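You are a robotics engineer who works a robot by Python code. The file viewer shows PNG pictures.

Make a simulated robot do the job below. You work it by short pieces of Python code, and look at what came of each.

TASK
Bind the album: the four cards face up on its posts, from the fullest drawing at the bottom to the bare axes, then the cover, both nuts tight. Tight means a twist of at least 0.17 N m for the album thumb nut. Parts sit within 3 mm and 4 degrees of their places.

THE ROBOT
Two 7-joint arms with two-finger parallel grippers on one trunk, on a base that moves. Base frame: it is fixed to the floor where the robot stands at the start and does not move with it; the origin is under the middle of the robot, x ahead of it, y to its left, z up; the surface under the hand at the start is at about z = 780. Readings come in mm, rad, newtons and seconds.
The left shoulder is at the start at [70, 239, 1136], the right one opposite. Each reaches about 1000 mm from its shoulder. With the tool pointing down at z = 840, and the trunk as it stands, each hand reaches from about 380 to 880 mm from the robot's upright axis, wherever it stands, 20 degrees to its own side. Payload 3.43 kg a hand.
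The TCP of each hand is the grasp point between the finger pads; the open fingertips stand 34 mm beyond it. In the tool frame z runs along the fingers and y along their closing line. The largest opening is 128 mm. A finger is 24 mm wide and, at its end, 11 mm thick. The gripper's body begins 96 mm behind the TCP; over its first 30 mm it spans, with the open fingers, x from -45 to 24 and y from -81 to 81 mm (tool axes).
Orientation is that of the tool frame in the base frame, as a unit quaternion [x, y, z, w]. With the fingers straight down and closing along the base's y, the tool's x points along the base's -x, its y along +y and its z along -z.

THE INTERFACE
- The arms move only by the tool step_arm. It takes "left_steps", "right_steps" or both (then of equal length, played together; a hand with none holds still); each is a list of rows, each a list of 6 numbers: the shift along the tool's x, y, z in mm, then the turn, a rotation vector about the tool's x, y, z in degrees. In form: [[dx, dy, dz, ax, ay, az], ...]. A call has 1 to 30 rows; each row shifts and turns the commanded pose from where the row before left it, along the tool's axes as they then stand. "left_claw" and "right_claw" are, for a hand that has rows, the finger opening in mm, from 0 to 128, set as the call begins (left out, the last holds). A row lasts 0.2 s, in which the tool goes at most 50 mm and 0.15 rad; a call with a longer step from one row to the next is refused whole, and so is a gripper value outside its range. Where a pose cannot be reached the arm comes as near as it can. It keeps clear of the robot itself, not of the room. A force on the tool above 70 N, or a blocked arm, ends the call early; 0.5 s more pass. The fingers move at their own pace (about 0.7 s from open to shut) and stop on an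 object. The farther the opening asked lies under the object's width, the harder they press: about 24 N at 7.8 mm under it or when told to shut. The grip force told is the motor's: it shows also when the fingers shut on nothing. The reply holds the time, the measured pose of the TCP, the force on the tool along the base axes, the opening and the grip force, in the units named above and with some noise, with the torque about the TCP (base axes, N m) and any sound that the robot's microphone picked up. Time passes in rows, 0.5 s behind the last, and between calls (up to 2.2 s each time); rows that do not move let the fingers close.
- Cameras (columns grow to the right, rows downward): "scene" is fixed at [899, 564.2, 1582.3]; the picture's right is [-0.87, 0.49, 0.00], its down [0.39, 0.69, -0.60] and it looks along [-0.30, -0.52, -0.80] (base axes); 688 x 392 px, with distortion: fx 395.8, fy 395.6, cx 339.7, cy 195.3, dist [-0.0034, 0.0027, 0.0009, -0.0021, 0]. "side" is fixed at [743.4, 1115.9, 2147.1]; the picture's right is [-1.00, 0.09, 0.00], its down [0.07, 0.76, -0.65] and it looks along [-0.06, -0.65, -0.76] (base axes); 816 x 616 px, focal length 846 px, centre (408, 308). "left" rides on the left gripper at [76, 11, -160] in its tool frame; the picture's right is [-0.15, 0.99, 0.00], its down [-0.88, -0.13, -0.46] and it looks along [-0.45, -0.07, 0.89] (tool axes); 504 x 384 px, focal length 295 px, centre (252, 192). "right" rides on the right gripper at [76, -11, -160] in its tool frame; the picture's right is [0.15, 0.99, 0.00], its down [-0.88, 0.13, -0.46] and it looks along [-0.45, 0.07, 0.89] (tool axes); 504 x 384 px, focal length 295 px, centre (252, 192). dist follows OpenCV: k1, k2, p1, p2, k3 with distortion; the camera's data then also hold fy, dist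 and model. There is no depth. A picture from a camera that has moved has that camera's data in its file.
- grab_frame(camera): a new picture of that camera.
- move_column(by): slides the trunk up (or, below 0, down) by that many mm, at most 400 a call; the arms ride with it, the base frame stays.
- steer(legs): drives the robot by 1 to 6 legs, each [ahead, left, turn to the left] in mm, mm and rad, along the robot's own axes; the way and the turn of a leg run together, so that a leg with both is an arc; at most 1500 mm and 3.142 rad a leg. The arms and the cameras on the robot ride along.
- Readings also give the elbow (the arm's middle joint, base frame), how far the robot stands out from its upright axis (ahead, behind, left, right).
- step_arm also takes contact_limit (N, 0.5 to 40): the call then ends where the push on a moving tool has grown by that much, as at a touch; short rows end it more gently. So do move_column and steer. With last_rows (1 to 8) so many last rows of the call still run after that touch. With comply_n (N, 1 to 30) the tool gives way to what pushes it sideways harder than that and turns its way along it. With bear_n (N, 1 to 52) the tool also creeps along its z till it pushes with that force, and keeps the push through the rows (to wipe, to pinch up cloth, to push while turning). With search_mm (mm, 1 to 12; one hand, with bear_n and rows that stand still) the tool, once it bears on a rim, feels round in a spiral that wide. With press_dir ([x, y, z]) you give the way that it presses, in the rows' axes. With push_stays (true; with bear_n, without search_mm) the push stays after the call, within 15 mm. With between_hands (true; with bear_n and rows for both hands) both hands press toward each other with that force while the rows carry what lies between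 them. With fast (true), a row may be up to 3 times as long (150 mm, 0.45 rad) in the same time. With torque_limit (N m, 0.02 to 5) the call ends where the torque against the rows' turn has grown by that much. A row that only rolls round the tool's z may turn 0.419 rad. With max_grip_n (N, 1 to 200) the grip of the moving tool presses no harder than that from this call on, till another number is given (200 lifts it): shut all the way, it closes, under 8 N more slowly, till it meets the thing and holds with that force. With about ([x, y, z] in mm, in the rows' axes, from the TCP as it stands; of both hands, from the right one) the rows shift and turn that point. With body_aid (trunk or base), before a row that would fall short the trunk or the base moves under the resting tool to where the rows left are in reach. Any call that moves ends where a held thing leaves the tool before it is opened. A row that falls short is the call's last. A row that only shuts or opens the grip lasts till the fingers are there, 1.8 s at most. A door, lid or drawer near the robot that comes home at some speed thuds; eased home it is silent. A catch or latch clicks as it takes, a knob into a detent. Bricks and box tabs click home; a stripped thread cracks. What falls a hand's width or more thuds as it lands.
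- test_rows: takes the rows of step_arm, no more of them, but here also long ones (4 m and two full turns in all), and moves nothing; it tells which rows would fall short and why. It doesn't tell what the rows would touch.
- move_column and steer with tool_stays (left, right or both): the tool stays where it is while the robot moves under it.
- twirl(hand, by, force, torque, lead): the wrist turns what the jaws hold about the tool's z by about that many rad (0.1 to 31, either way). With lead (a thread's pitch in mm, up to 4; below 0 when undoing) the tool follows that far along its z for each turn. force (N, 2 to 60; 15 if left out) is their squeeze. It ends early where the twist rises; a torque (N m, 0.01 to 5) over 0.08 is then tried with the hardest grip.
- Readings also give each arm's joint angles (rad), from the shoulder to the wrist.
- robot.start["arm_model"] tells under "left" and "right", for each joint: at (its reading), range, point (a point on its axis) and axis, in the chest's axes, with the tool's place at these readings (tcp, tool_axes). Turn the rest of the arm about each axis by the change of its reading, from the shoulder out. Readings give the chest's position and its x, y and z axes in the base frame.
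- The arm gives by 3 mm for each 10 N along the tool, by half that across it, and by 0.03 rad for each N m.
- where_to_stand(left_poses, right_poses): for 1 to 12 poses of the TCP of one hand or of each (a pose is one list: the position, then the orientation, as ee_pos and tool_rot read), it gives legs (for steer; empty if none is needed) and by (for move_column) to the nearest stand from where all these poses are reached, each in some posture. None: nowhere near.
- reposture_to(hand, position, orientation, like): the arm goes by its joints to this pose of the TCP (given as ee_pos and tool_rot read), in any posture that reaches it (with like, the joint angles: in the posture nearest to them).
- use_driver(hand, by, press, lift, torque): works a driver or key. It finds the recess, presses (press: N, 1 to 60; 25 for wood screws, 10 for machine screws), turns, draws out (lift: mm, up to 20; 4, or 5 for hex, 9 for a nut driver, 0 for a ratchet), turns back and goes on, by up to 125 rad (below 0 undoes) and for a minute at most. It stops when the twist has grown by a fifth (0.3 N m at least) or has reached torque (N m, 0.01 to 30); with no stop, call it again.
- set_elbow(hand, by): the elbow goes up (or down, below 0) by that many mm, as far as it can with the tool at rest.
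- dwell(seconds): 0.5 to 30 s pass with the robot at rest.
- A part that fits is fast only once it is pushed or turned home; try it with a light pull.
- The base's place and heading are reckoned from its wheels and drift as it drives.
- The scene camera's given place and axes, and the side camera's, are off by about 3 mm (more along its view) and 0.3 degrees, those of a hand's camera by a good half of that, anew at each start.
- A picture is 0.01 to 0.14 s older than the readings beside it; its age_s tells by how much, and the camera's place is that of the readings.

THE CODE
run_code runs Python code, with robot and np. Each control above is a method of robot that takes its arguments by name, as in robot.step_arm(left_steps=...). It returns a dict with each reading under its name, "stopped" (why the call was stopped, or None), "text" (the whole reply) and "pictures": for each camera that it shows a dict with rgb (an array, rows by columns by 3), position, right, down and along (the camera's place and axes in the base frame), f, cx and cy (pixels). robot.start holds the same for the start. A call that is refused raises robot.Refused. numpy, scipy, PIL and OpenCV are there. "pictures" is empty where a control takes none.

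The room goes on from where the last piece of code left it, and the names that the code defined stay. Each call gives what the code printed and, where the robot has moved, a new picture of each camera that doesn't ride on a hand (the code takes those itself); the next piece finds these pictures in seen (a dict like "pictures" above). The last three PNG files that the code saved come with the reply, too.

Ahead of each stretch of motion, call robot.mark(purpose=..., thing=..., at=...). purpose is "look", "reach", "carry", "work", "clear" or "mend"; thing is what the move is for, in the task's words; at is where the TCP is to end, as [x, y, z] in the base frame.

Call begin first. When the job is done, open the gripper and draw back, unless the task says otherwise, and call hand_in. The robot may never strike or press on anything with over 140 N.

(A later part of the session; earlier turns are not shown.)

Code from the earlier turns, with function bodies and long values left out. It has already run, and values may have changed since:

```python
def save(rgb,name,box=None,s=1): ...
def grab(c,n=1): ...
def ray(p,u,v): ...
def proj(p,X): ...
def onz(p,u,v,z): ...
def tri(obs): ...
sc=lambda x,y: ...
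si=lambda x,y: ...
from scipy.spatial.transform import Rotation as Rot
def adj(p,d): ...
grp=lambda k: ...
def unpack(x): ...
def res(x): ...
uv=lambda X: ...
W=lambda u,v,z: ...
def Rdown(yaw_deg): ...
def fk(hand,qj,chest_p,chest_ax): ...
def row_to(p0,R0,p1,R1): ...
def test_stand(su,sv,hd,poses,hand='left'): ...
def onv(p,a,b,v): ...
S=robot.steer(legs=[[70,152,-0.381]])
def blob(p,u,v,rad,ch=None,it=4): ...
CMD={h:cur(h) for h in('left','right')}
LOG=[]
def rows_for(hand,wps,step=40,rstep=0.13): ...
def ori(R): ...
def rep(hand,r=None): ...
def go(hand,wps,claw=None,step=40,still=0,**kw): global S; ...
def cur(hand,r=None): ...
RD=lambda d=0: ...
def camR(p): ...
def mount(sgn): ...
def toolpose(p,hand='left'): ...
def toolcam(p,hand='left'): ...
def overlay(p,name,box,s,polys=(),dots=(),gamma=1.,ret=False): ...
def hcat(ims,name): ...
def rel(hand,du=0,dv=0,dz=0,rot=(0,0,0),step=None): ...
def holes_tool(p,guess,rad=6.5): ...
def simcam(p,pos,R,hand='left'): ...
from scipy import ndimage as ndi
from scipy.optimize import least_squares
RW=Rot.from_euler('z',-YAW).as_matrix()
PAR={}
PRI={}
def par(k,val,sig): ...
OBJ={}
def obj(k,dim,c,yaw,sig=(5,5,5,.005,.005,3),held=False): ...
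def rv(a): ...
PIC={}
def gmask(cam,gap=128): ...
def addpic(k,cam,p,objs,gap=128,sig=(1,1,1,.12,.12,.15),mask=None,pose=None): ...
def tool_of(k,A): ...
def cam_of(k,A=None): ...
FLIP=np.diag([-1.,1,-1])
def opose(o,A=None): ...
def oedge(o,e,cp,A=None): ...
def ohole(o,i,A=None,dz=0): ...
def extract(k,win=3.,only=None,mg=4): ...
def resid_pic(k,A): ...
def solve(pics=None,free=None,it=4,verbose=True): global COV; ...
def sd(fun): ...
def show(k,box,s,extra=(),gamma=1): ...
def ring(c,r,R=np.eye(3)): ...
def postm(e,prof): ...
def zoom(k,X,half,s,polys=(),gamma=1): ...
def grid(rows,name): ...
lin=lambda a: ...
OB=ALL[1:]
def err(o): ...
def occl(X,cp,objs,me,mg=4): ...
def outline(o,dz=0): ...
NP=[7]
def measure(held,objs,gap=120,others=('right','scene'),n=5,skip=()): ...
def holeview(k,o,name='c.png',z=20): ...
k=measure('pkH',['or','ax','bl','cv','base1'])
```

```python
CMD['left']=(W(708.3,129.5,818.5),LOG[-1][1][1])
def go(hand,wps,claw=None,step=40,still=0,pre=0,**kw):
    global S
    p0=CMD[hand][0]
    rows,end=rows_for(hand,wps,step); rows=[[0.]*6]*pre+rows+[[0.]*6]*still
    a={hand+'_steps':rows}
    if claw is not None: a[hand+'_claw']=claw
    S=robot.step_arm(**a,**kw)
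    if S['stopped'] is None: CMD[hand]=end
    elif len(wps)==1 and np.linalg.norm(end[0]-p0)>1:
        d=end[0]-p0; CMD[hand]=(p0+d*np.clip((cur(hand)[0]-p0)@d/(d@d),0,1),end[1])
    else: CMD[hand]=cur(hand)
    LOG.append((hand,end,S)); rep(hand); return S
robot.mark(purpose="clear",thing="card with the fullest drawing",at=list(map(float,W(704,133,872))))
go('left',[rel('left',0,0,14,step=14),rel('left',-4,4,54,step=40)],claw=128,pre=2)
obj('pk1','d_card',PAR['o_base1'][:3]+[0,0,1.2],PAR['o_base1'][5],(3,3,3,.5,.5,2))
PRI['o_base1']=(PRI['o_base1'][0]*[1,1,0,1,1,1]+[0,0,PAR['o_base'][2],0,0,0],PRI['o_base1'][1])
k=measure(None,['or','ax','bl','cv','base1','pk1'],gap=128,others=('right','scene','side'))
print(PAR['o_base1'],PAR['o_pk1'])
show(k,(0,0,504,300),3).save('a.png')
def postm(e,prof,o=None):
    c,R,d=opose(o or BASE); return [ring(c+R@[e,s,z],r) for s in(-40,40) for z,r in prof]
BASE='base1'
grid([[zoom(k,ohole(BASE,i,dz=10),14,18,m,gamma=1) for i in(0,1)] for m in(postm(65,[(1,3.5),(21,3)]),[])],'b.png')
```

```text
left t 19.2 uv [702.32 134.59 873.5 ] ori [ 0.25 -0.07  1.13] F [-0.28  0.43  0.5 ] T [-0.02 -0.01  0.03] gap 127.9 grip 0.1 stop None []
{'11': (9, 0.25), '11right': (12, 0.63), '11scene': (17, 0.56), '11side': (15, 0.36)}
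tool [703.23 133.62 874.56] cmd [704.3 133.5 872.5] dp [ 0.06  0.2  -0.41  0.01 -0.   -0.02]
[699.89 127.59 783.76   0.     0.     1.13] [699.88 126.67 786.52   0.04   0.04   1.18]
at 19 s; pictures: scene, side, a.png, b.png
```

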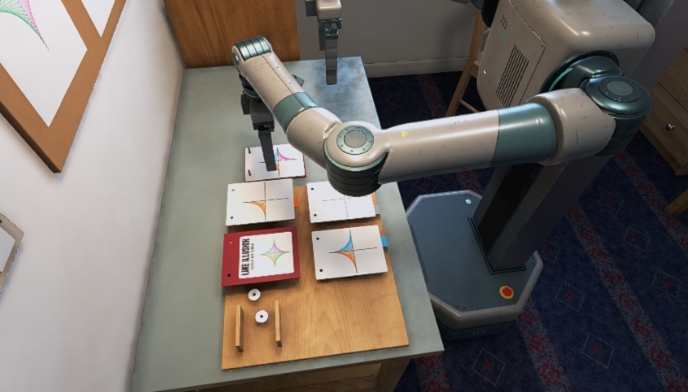

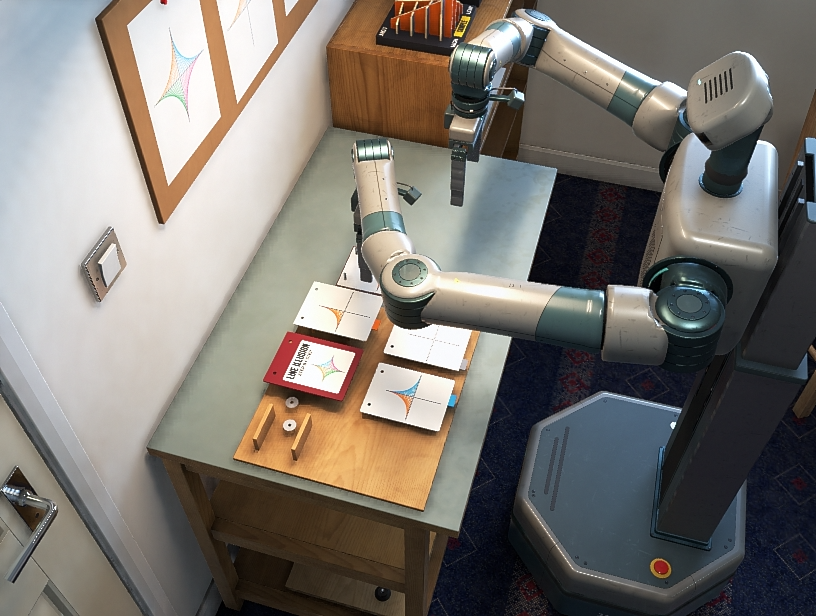

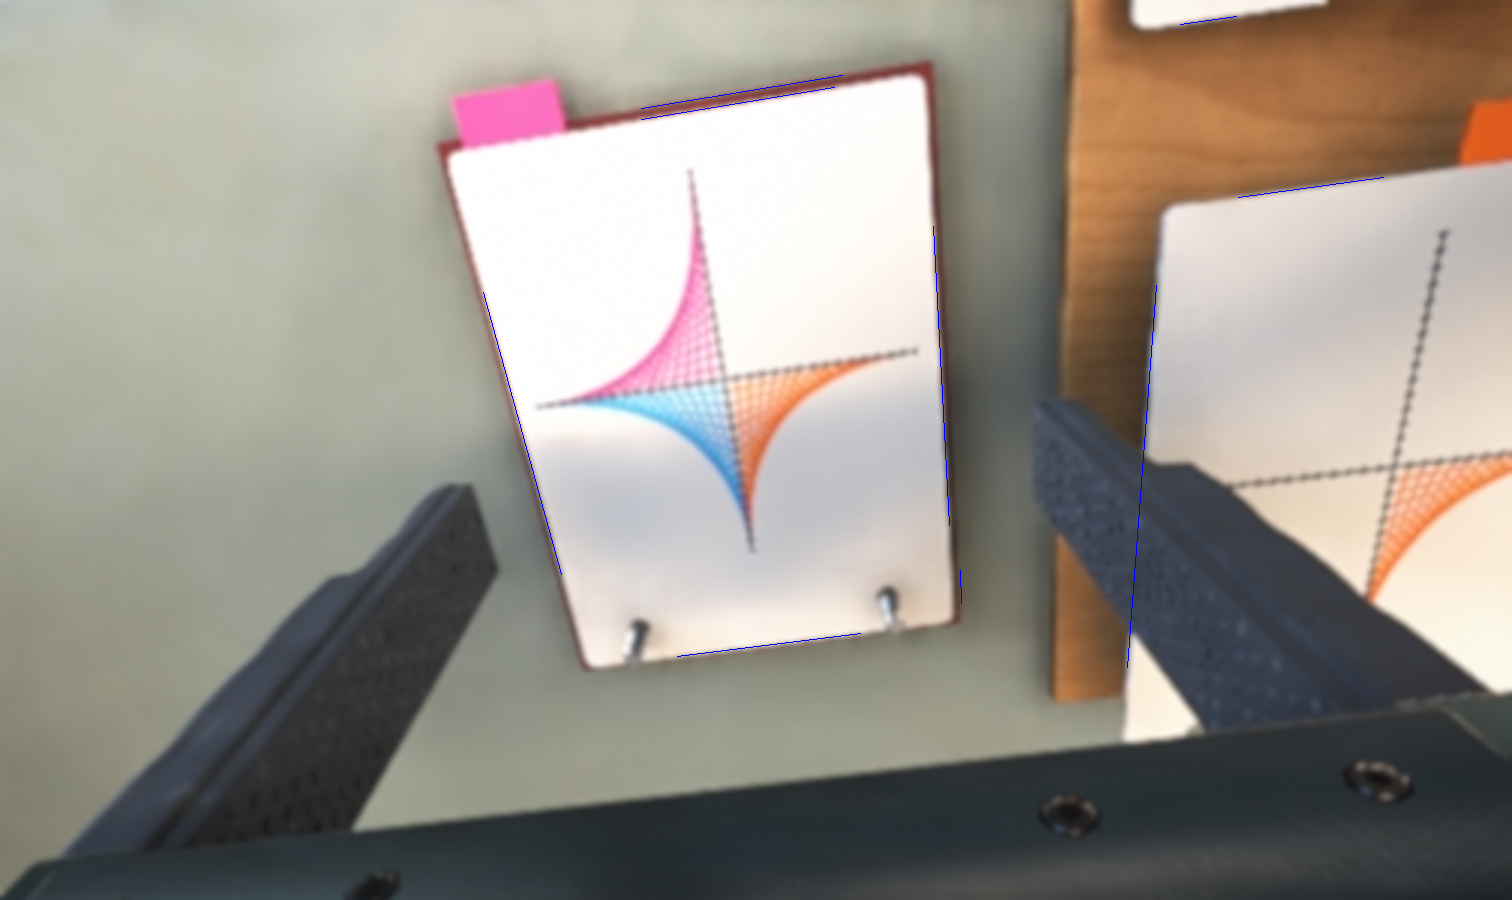

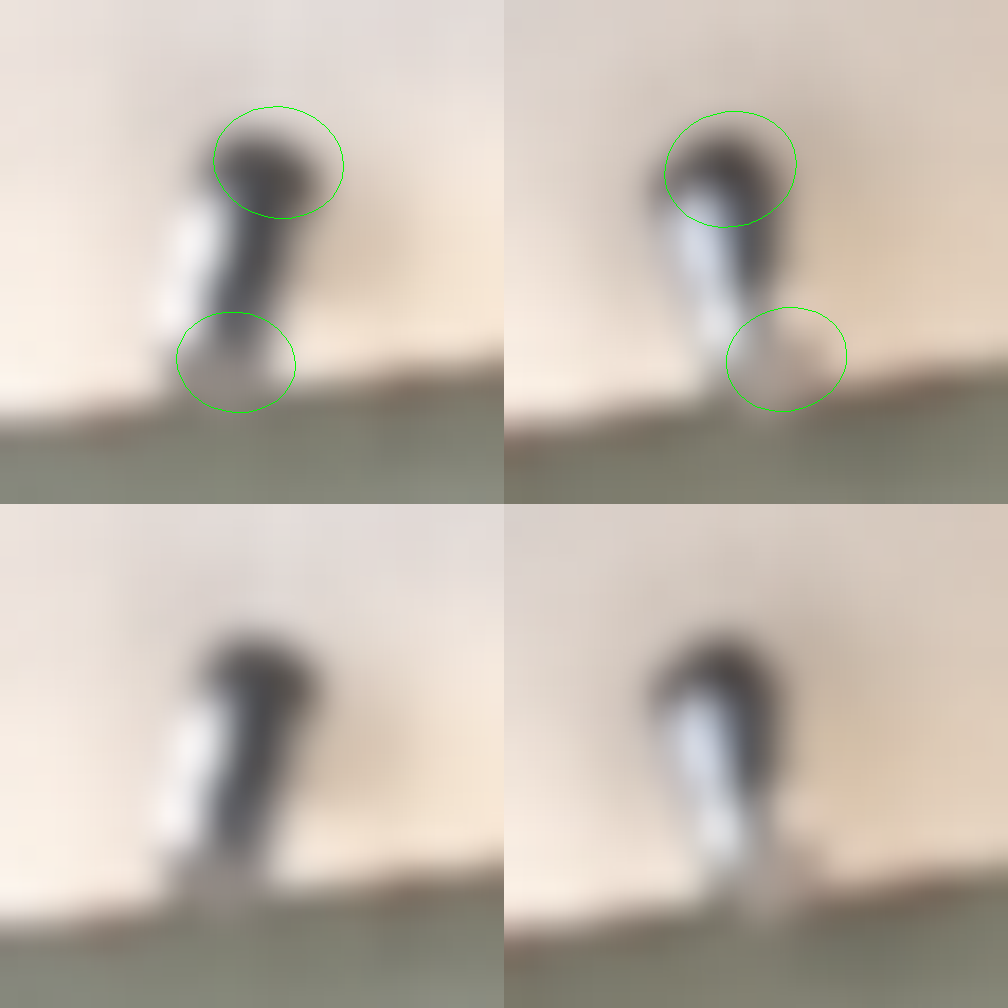

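```python
def tie(b,c,dv=0.):
    x=PAR['o_'+c]; val=np.array([x[0],x[1]+dv,PAR['o_base'][2],0,0,x[5]])
    OBJ[b]=dict(dim='d_cov',held=False); par('o_'+b,val,(.3,.3,.05,.005,.005,.15))
for kk in('11','11right','11scene','11side'):
    PIC[kk]['edges']=[e for e in PIC[kk]['edges'] if e[0]!='base1' or (e[1]==2 and kk=='11')]
tie('base1','pk1',.3); solve(it=2,verbose=False); print(PAR['o_base1'],PAR['o_pk1'],PAR['o_bl'])
robot.mark(purpose="reach",thing="card with two quadrants drawn",at=list(map(float,W(548.5,433.5,834.5))))
go('left',[(W(692,165,884),RD(1.1),36),(W(575,395,882),RD(.3),44),(W(550,431,864),RD(.15),48),(W(549,434,845),RD(.15),20)])
def relto(k,o):
    a,R=tool_of(k,PAR); c,Ro,d=opose(o); R=R@FLIP
    return np.r_[R.T@(c-a),np.degrees(Rot.from_matrix(R.T@Ro).as_rotvec())]
k=measure(None,['or','ax','bl','cv'],gap=128,others=())
print(relto(k,'bl'))
show(k,(0,0,504,300),3).save('a.png')
```

```text
[699.89 126.94 783.34   0.     0.     1.15] [699.83 126.96 786.24   0.06   0.02   1.2 ] [540.6  432.36 804.8    0.     0.     0.15]
left t 22.4 uv [548.04 435.3  847.6 ] ori [-0.13  0.09 -0.01] F [-0.72 -0.62 -0.2 ] T [ 0.03 -0.01  0.  ] gap 127.9 grip 0.0 stop None []
{'12': (8, 0.27)}
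tool [548.27 433.69 847.52] cmd [549. 434. 845.] dp [ 1.08  0.15 -0.09 -0.05  0.02  0.02]
[ -7.82  -1.19 -42.64   0.17   0.12   0.08]
at 22 s; pictures: scene, side, a.png
```

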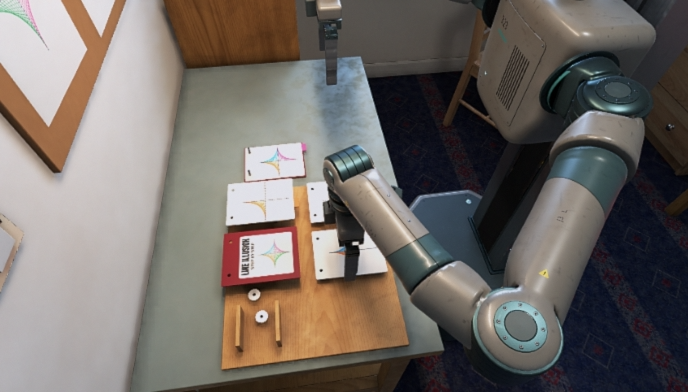

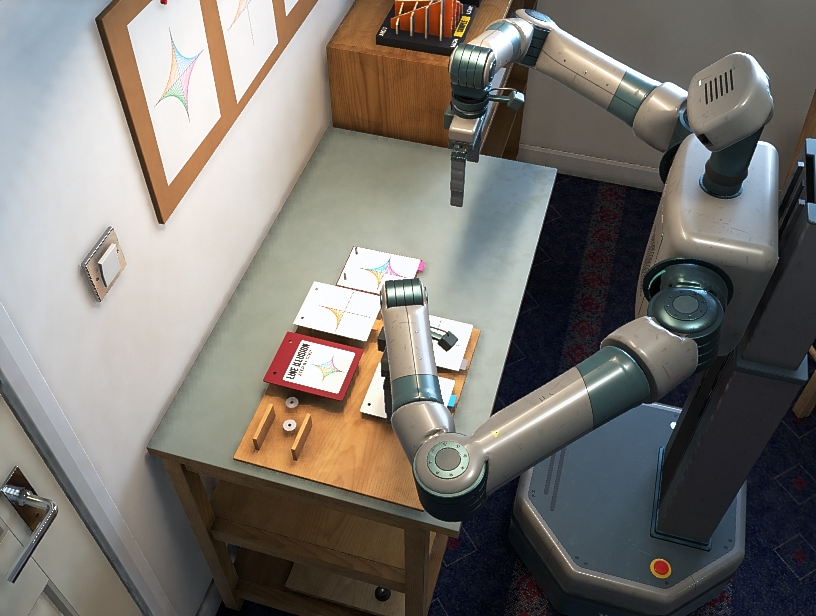

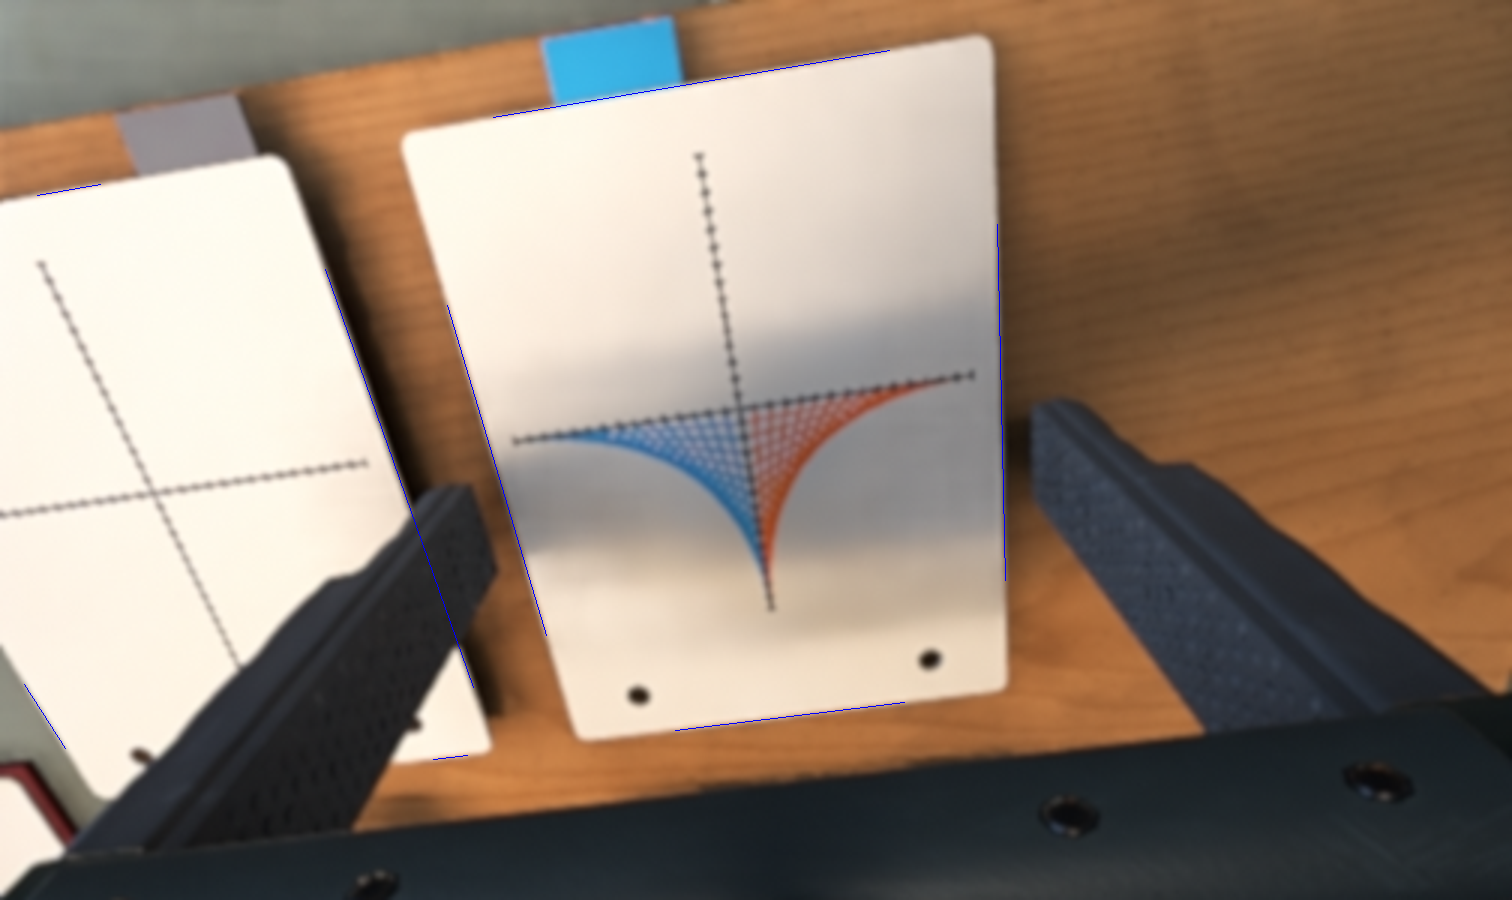

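```python
go('left',[rel('left',0,-.5,-14.8)],step=8)
go('left',[],claw=105,still=1,max_grip_n=14)
obj('blH','d_card',(-8,-.7,-28),0.,(3,3,3,1,1,1),True)
k=measure('blH',['or','ax','cv'],gap=120,others=())
show(k,(0,0,504,300),2).save('a.png')
```

```text
left t 24.0 uv [547.89 435.13 832.9 ] ori [-0.13  0.09 -0.01] F [-0.75  0.78  0.7 ] T [ 0.01 -0.01 -0.03] gap 127.9 grip 0.1 stop None []
left t 24.7 uv [548.39 435.22 832.7 ] ori [-0.27  0.18 -0.01] F [-0.26  0.65 -1.  ] T [-0.01 -0.    0.02] gap 119.0 grip 14.0 stop None []
{'13': (8, 0.15)}
tool [548.28 433.51 832.67] cmd [549.  433.5 830.2] dp [ 0.24 -1.68  0.32 -0.04  0.01  0.01]
err [-159.79  303.57   22.4    -1.17    0.2 ] [0.46 0.56 0.58 0.15 0.34] inhand [ -8.    -0.56 -27.21   0.37  -0.05   0.12]
at 25 s; pictures: scene, side, a.png
```

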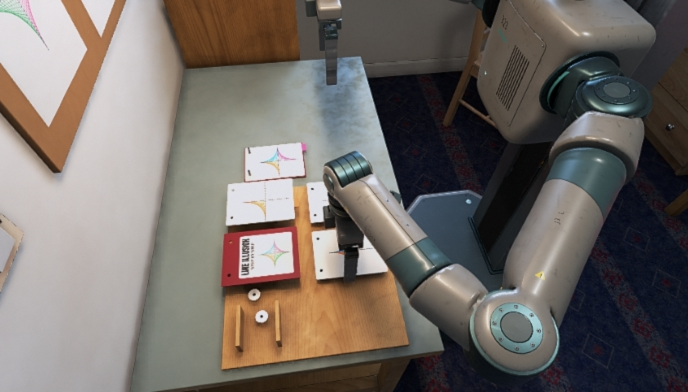

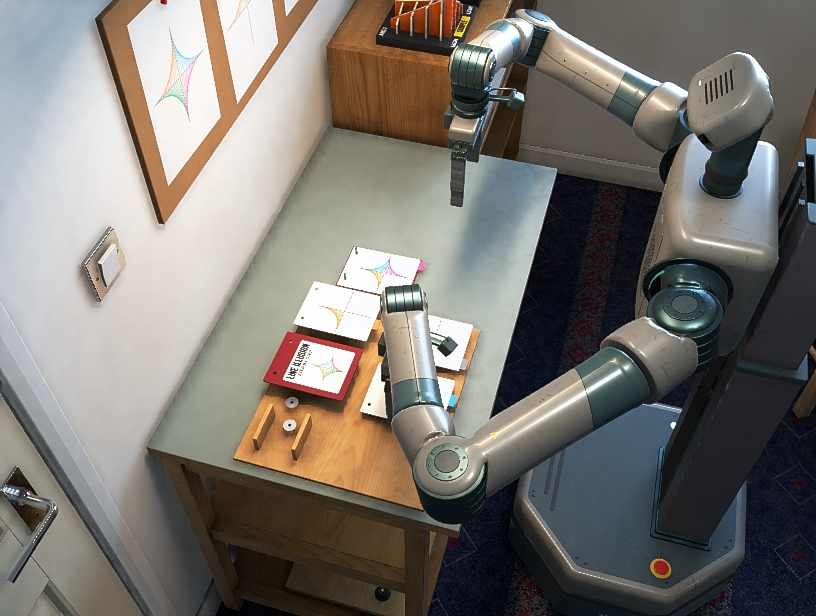

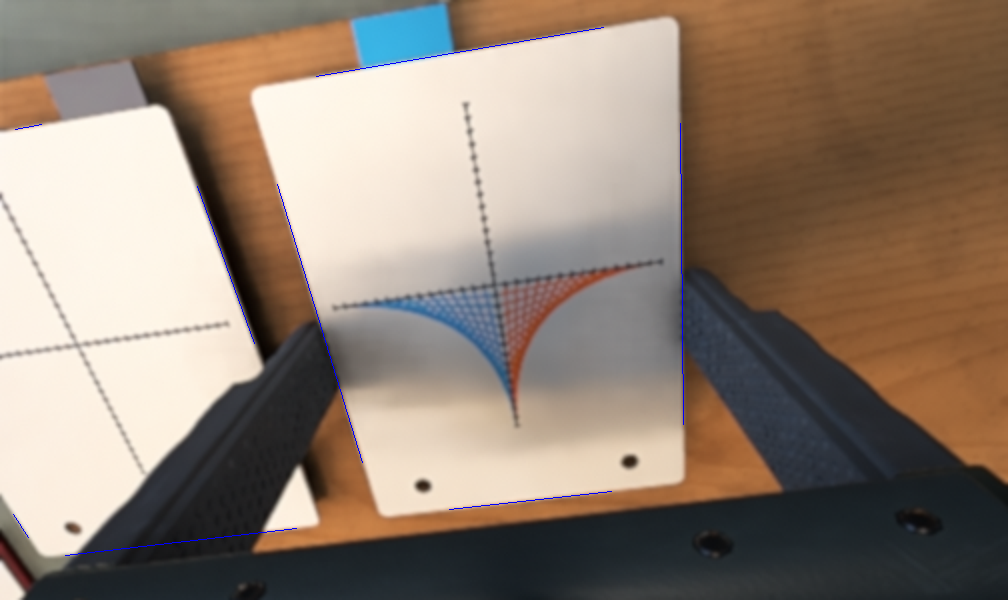

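```python
def err(o): 
    e=[ohole(o,i)-ohole(BASE,i) for i in(0,1)]; return np.r_[(e[0]+e[1])/2,np.degrees((e[0][0]-e[1][0])/80),np.degrees((e[1][2]-e[0][2])/80)]
def target(held,h,off=(0,1.0,-2.0),dyaw=.15):
    c,Rb,d=opose(BASE); x=PAR['o_'+held]
    Rt=Rb@rv([x[3]*.5,x[4]*.5,x[5]]).T
    hm=x[:3]+rv(x[3:])@[65,0,0]
    a=c+Rb@[65,0,h]-Rt@hm
    return W(*(a+off)),Rot.from_matrix(RW.T@rv([0,0,dyaw])@Rt@FLIP)
tp,tR=target('blH',26.5); print(uv(tp),ori(tR))
robot.mark(purpose="carry",thing="card with two quadrants drawn",at=list(map(float,tp+[0,0,-13])))
go('left',[rel('left',0,0,12,step=12),(W(549,425,872),RD(.2),32),(W(565,390,886),RD(.3),42),(W(693,160,884),tR,45),(tp+W(-2,6,36),tR,34),(tp+W(0,0,12),tR,26),(tp,tR,6)],still=1)
OB=['or','ax','cv','base1','pk1']
SK=lambda o:[(o,e) for e in range(4)]
k=measure('blH',OB,skip=SK('pk1'))
holeview(k,'blH@'+k,z=21)
grid([[show(k,(0,0,504,300),2.4),show(k+'right',(220,130,400,290),4)]],'a.png')
```

```text
[707.88 128.74 835.02] [-0.18  0.02  1.18]
left t 28.4 uv [707.14 126.94 836.3 ] ori [-0.02  0.11  1.15] F [-0.89  0.61  0.3 ] T [-0.01 -0.    0.02] gap 119.0 grip 13.5 stop None []
{'14': (6, 0.38), '14right': (10, 0.42), '14scene': (12, 0.29)}
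tool [708.75 127.45 837.39] cmd [707.88 128.74 835.02] dp [-0.67  0.96 -0.12  0.    0.05  0.04]
err [ 0.54 -0.12 26.67  0.15  0.29] [0.34 0.68 0.69 0.15 0.21] inhand [ -8.09  -0.59 -27.25   0.36   0.01   0.14]
at 28 s; pictures: scene, side, c.png, a.png
```

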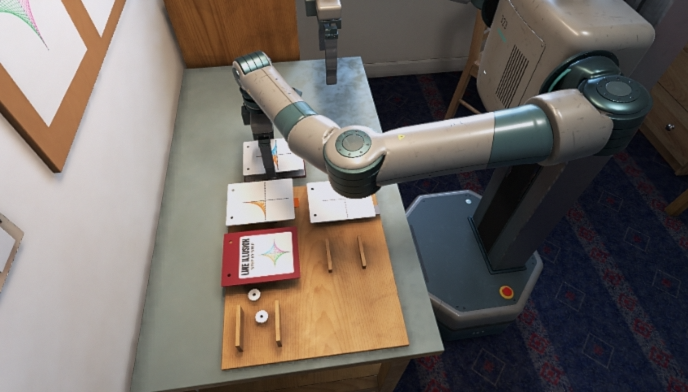

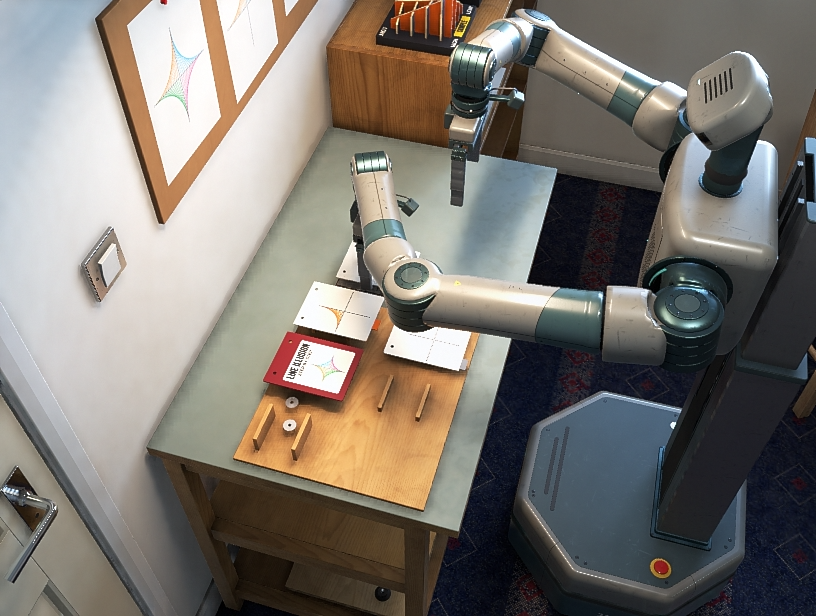

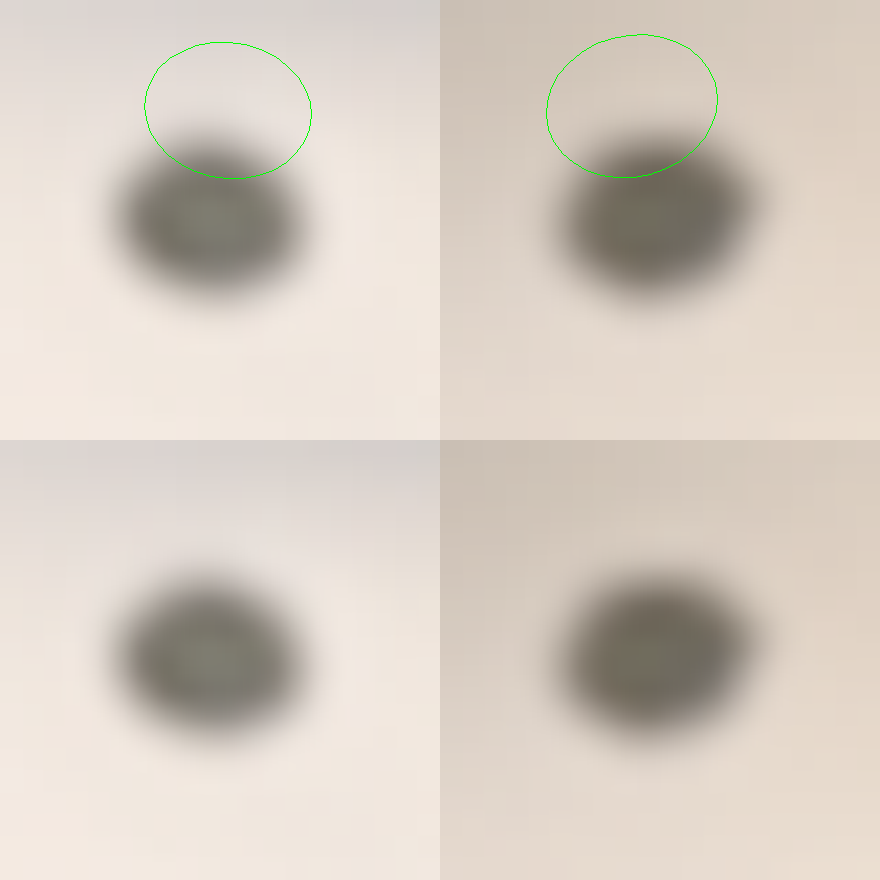

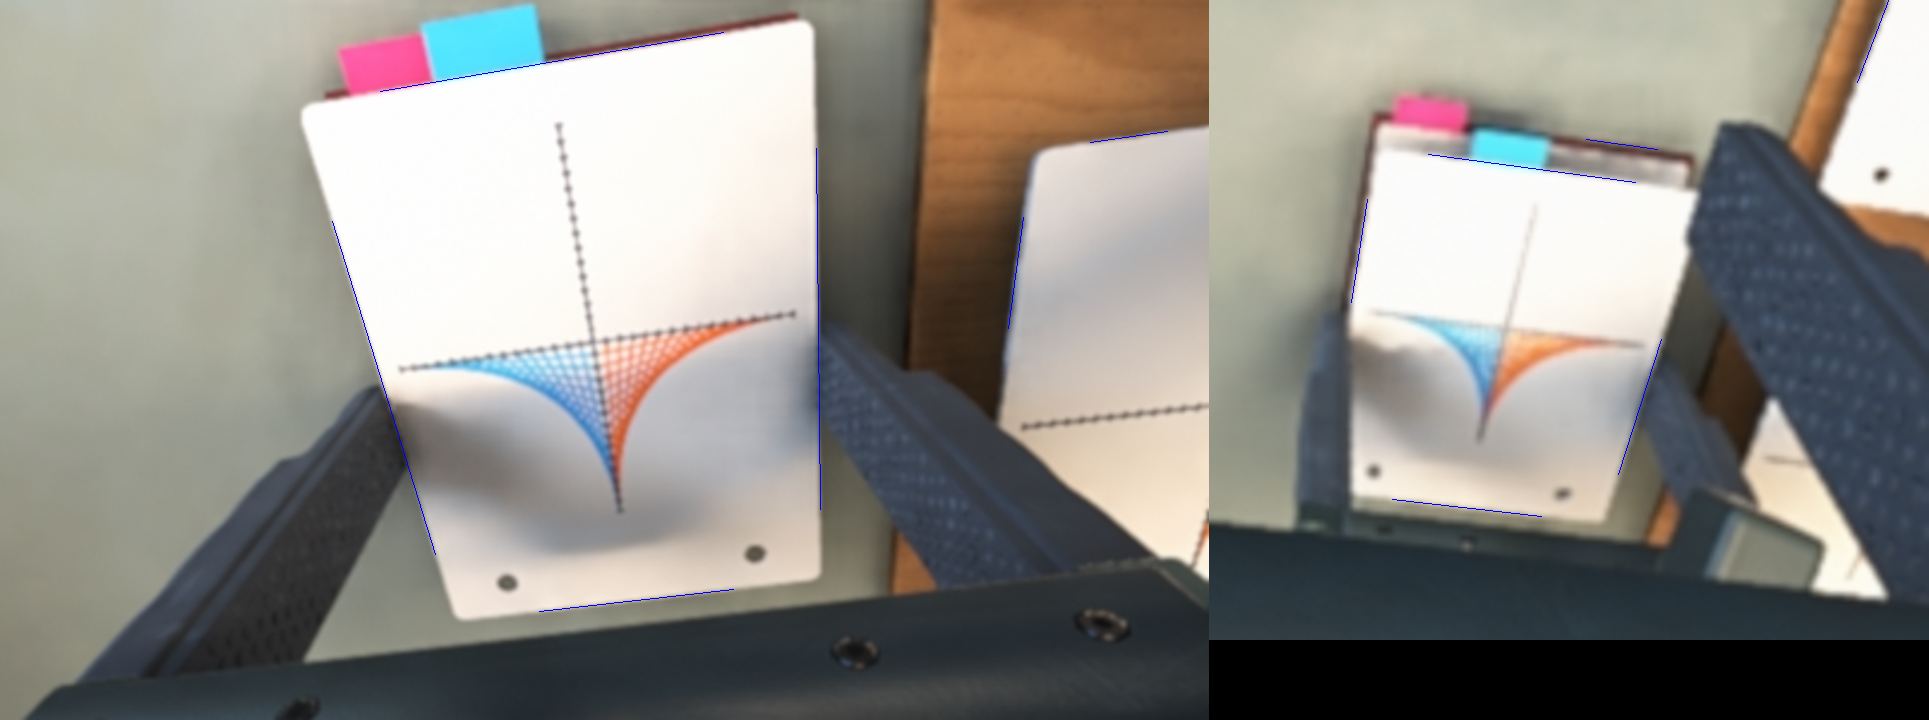

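```python
def match(kref,k,X,half=6,feat=lambda a:a[...,0]-a[...,1],held=None,ret=False):
    """find table point X (on a level plane), as seen in picture kref, in picture k"""
    qa,qb=cam_of(kref),cam_of(k); s=np.arange(-half,half+.01,.5); G_=np.array([(a,b,0) for a in s for b in s])+X
    if held: G_=G_[~occl(G_,qb['position'],[held+'@'+k],'',1.2)]
    def samp(q,P_):
        x=proj(q,P_); return ndi.map_coordinates(feat(q['rgb']),[x[:,1]-.5,x[:,0]-.5],order=1,mode='nearest')
    a=samp(qa,G_); a=(a-a.mean())/a.std()
    def f(d):
        b=samp(qb,G_+[d[0],d[1],0]); return (b-b.mean())/b.std()-a
    s_=least_squares(f,[.01,.01],diff_step=None,jac=lambda d:np.stack([(f(d+e)-f(d-e))/.3 for e in np.eye(2)*.15],1))
    return s_.x,np.sqrt(np.mean(s_.fun**2)),proj(qb,X+[*s_.x,0])[0]
red=lambda a:(a[...,0]-a[...,1])/(a[...,0]+a[...,1]+1)
def onobj(o,x): c,R,d=opose(o); return c+R@np.array(x,float)
for nm,X in(('tab',onobj('pk1',(-90,-55.5,0))),('cl',outline('base1')[2]),('cr',outline('base1')[3])):
    print(nm,match('11','14',X,6 if nm=='tab' else 4,red,'blH'))
ol=outline('base1'); tb=[onobj('pk1',x) for x in[(-77.5,-56,0),(-90.5,-56,0),(-90.5,-29,0)]]
grid([[zoom(kk,X,14,16,[ol,tb]) for X in(ol[3],tb[1],ol[2])] for kk in('11','14')],'b.png')
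```

```text
tab (array([0.12, 0.23]), np.float64(0.043473075067401515), array([139.74,  19.07]))
cl (array([-0.04,  0.47]), np.float64(0.07492421076037674), array([332.94,   5.26]))
cr (array([0.12, 0.19]), np.float64(0.0693960923037093), array([135.85,  38.87]))
at 28 s; pictures: b.png
```

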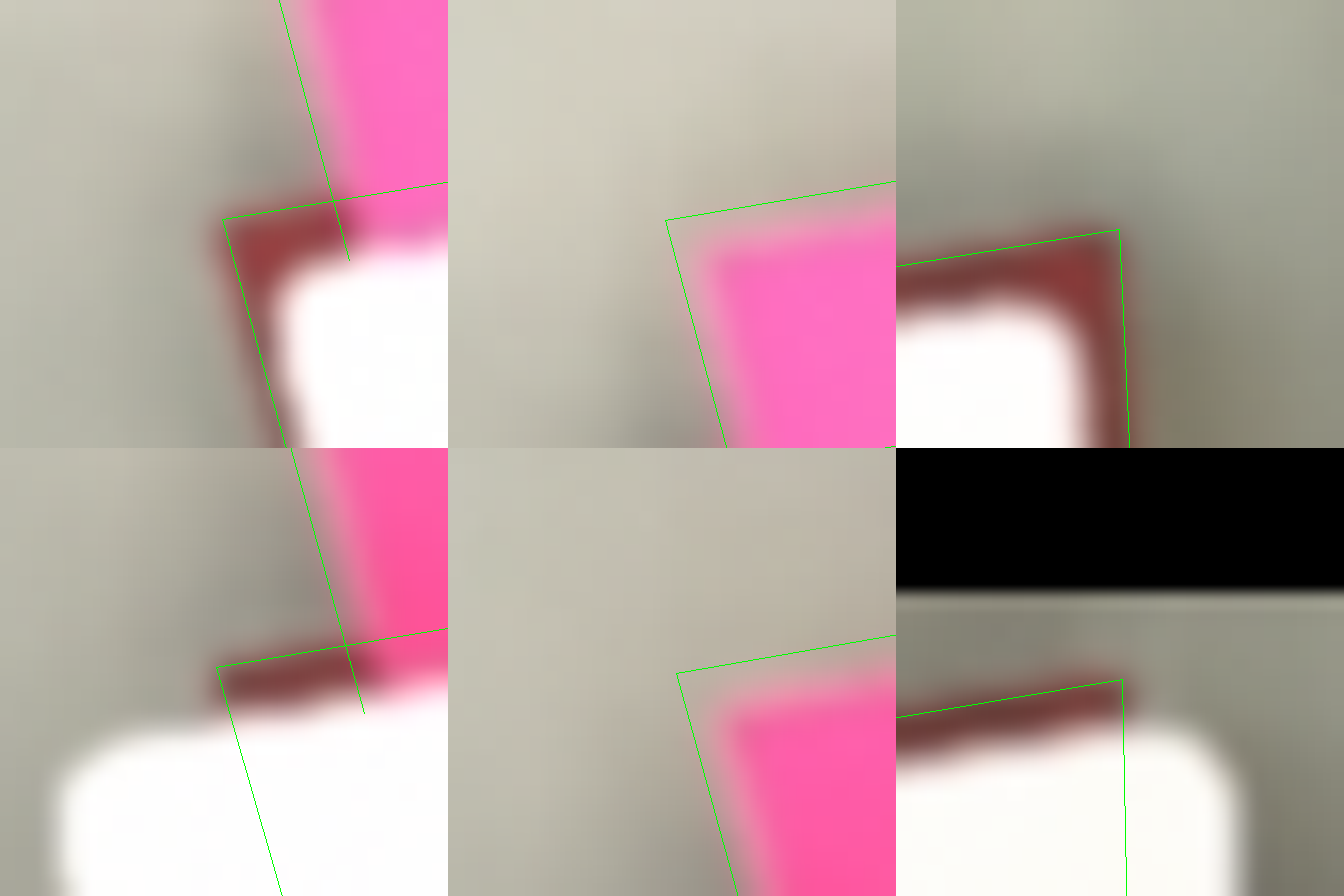

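```python
go('left',[rel('left',-.45,.55,-2,(0,0,-.1),2.2),rel('left',-.45,.55,-9,(0,0,-.1))],step=1.8,contact_limit=2.5)
k=measure('blH',OB,skip=SK('pk1'))
holeview(k,'blH@'+k,z=21)
```

```text
left t 29.9 uv [706.51 126.9  827.  ] ori [-0.02  0.11  1.15] F [-0.22  0.56 -0.6 ] T [-0.03 -0.04 -0.01] gap 119.0 grip 13.7 stop None []
{'15': (6, 0.24), '15right': (10, 0.42), '15scene': (13, 0.31)}
tool [707.41 127.4  828.35] cmd [707.43 129.29 826.02] dp [ 0.68  0.82  0.05 -0.   -0.03  0.04]
err [-0.69 -0.18 17.84  0.07  0.29] [0.33 0.64 0.66 0.15 0.18] inhand [ -8.04  -0.53 -27.18   0.36   0.01   0.13]
at 30 s; pictures: scene, side, c.png
```

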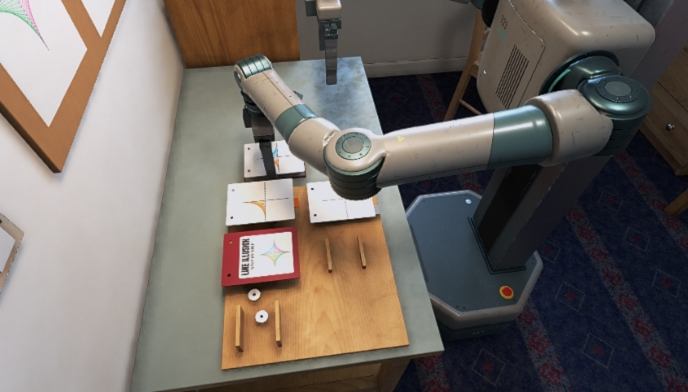

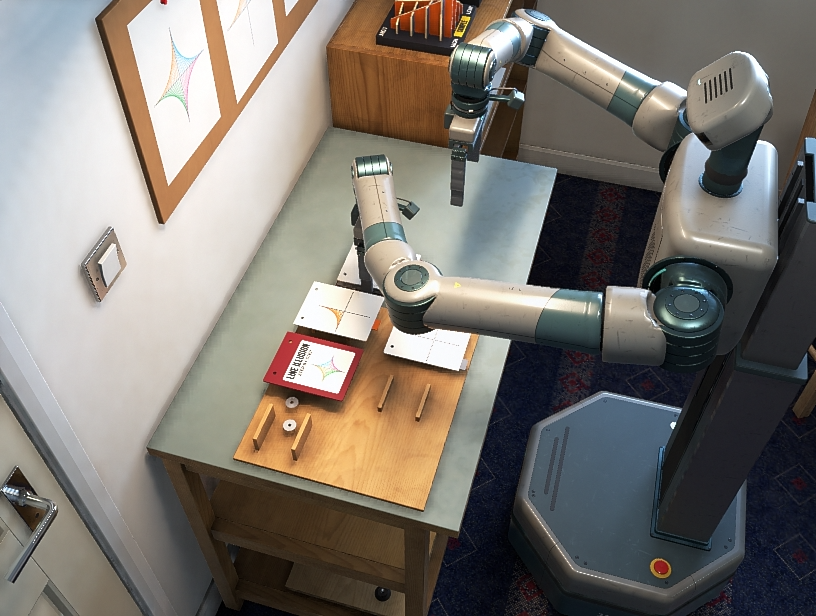

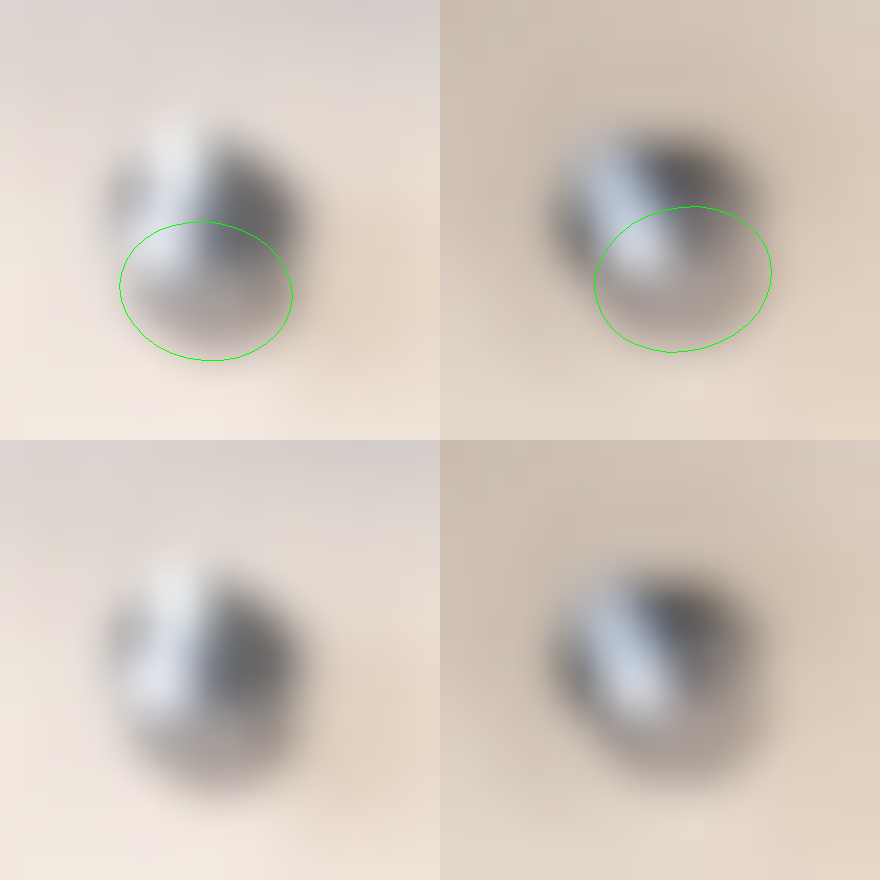

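```python
go('left',[rel('left',.3,.1,-6.5)],step=3.3,contact_limit=3)
robot.mark(purpose="clear",thing="card with two quadrants drawn",at=list(map(float,W(710,134,873))))
go('left',[rel('left',0,0,14,step=14),rel('left',3,5,53,step=40)],claw=128,pre=2)
obj('bl1','d_card',PAR['o_pk1'][:3]+[0,0,2],PAR['o_pk1'][5],(3,3,3,.5,.5,2))
k=measure(None,['or','ax','cv','bl1'],gap=128,others=('right','scene','side')); KREF=k
print(PAR['o_pk1'],PAR['o_bl1'],PAR['o_or'])
tie('base2','bl1',0); BASE='base2'
show(k,(0,0,504,300),3).save('a.png')
def postview(k):
    ol=outline(BASE)
    grid([[zoom(k,ohole(BASE,i,dz=12),12,18,postm(65,[(21,3)])) for i in(0,1)],[zoom(k,X,12,18,[ol]) for X in(ol[3],ol[2])]],'b.png')
postview(k)
```

```text
left t 30.7 uv [706.72 129.58 820.9 ] ori [-0.02  0.11  1.15] F [-0.24 -0.21  1.  ] T [-0.04  0.   -0.01] gap 119.0 grip 13.5 stop None []
left t 32.5 uv [711.13 133.62 871.5 ] ori [-0.02  0.11  1.15] F [0.7  0.39 0.7 ] T [-0.03  0.02  0.03] gap 128.1 grip 0.1 stop None []
{'16': (6, 0.54), '16right': (9, 0.67), '16scene': (13, 0.42), '16side': (12, 0.37)}
tool [711.71 133.89 871.93] cmd [710.73 134.39 872.52] dp [ 0.86  1.08 -0.54  0.    0.01 -0.12]
[699.82 126.83 786.19   0.05   0.02   1.19] [699.64 127.16 788.16   0.03   0.     0.73] [730.81 288.15 828.35  -0.    -0.     0.21]
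at 32 s; pictures: scene, side, a.png, b.png
```

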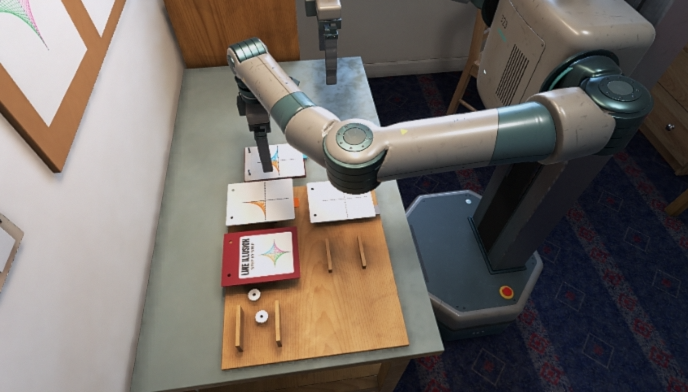

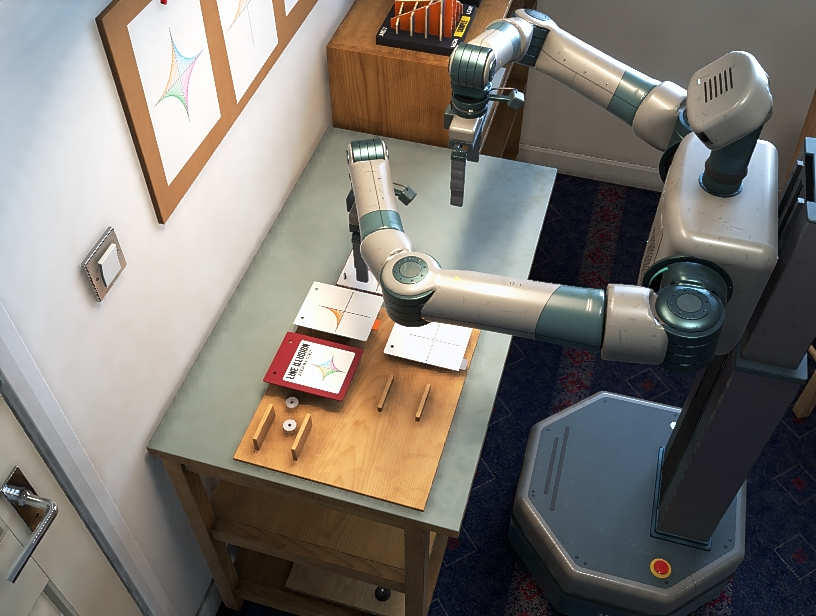

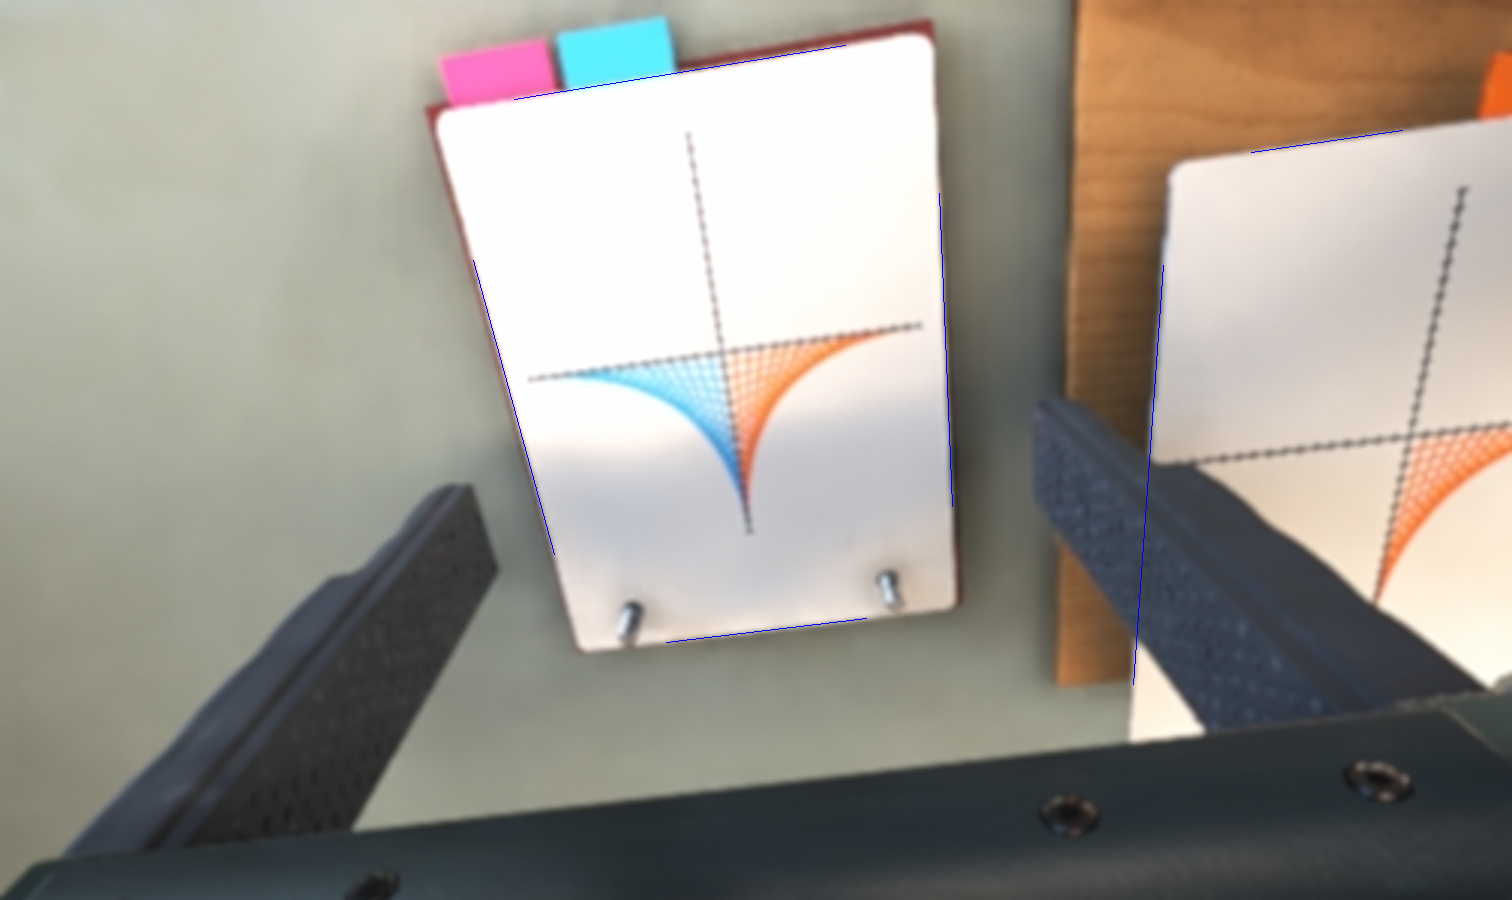

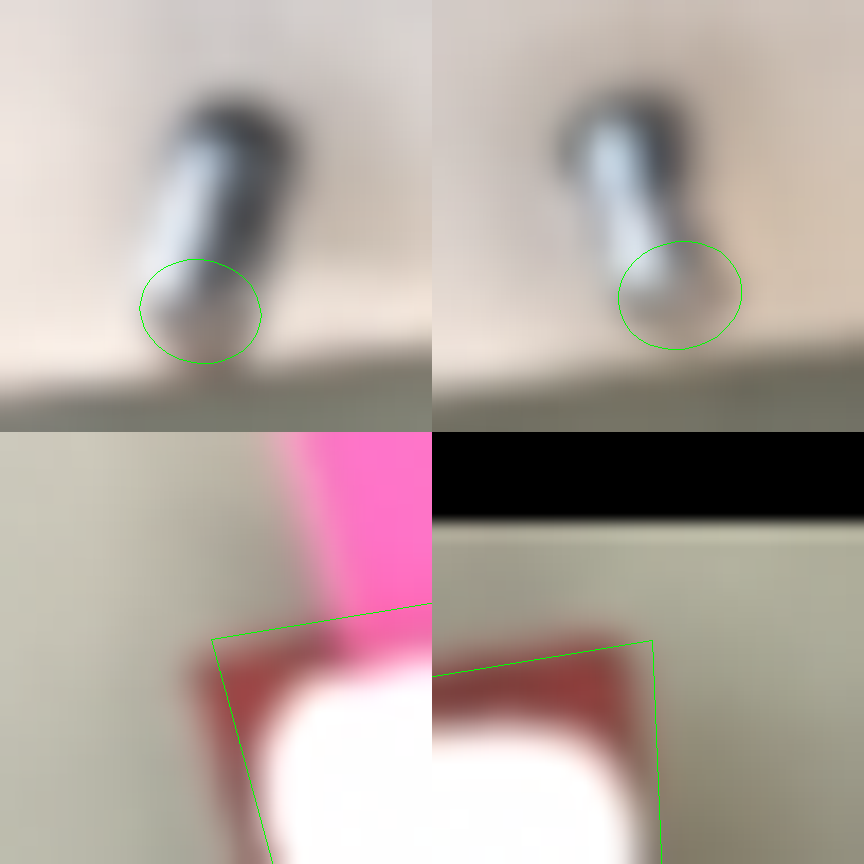

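```python
def addmarks(kref,k,held,marks,bref=None):
    bref=bref or BASE
    for x,hf,ft in marks:
        X=onobj(bref,x); d,e,y=match(kref,k,X,hf,ft,held); ok=e<.3 and np.linalg.norm(d)<3.5
        print(' mark',x,d,round(e,2),ok)
        if ok: PIC[k]['pts'].append((lambda A,x=np.array(x,float),b=BASE:opose(b,A)[0]+opose(b,A)[1]@x,y,.2))
    solve(it=2,verbose=False)
    if held: print('err',*sd(lambda:err(held+'@'+k)),'tool',tool_of(k,PAR)[0])
CORN=[((-80,62.5,0),3.5,red),((-80,-62.5,0),3.5,red)]
par('o_base2',PAR['o_base1'],(.6,.6,.05,.005,.005,.2))
addmarks('11',KREF,None,CORN,'base1')
print(PAR['o_base1'],PAR['o_base2'],err('bl1'))
robot.mark(purpose="reach",thing="card with one quadrant drawn",at=list(map(float,W(739,289,856))))
go('left',[(W(716,162,882),RD(1.),30),(W(737,278,882),RD(.3),42),(W(739,289.5,868),RD(.25),18)],still=1)
k=measure(None,['or','ax','cv','bl1'],gap=128,others=())
print(relto(k,'or'))
show(k,(0,0,504,300),3).save('a.png')
```

```text
mark (-80, 62.5, 0) [-0.24 -0.  ] 0.14 True
 mark (-80, -62.5, 0) [-0.21 -0.06] 0.12 True
[699.92 126.94 783.34   0.     0.     1.14] [699.75 126.93 783.34   0.     0.     1.15] [-0.22 -0.25  4.77 -0.42  0.03]
left t 34.9 uv [739.5  288.96 869.  ] ori [-0.02  0.11  0.57] F [0.59 0.13 0.1 ] T [ 0.01 -0.04  0.  ] gap 128.1 grip 0.0 stop None []
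{'17': (9, 0.35)}
tool [739.45 288.5  869.98] cmd [739.  289.5 868. ] dp [ 1.23 -0.3  -1.14 -0.08  0.02 -0.02]
[ -8.59  -0.27 -41.57  -0.01  -0.06  -0.36]
at 35 s; pictures: scene, side, a.png
```

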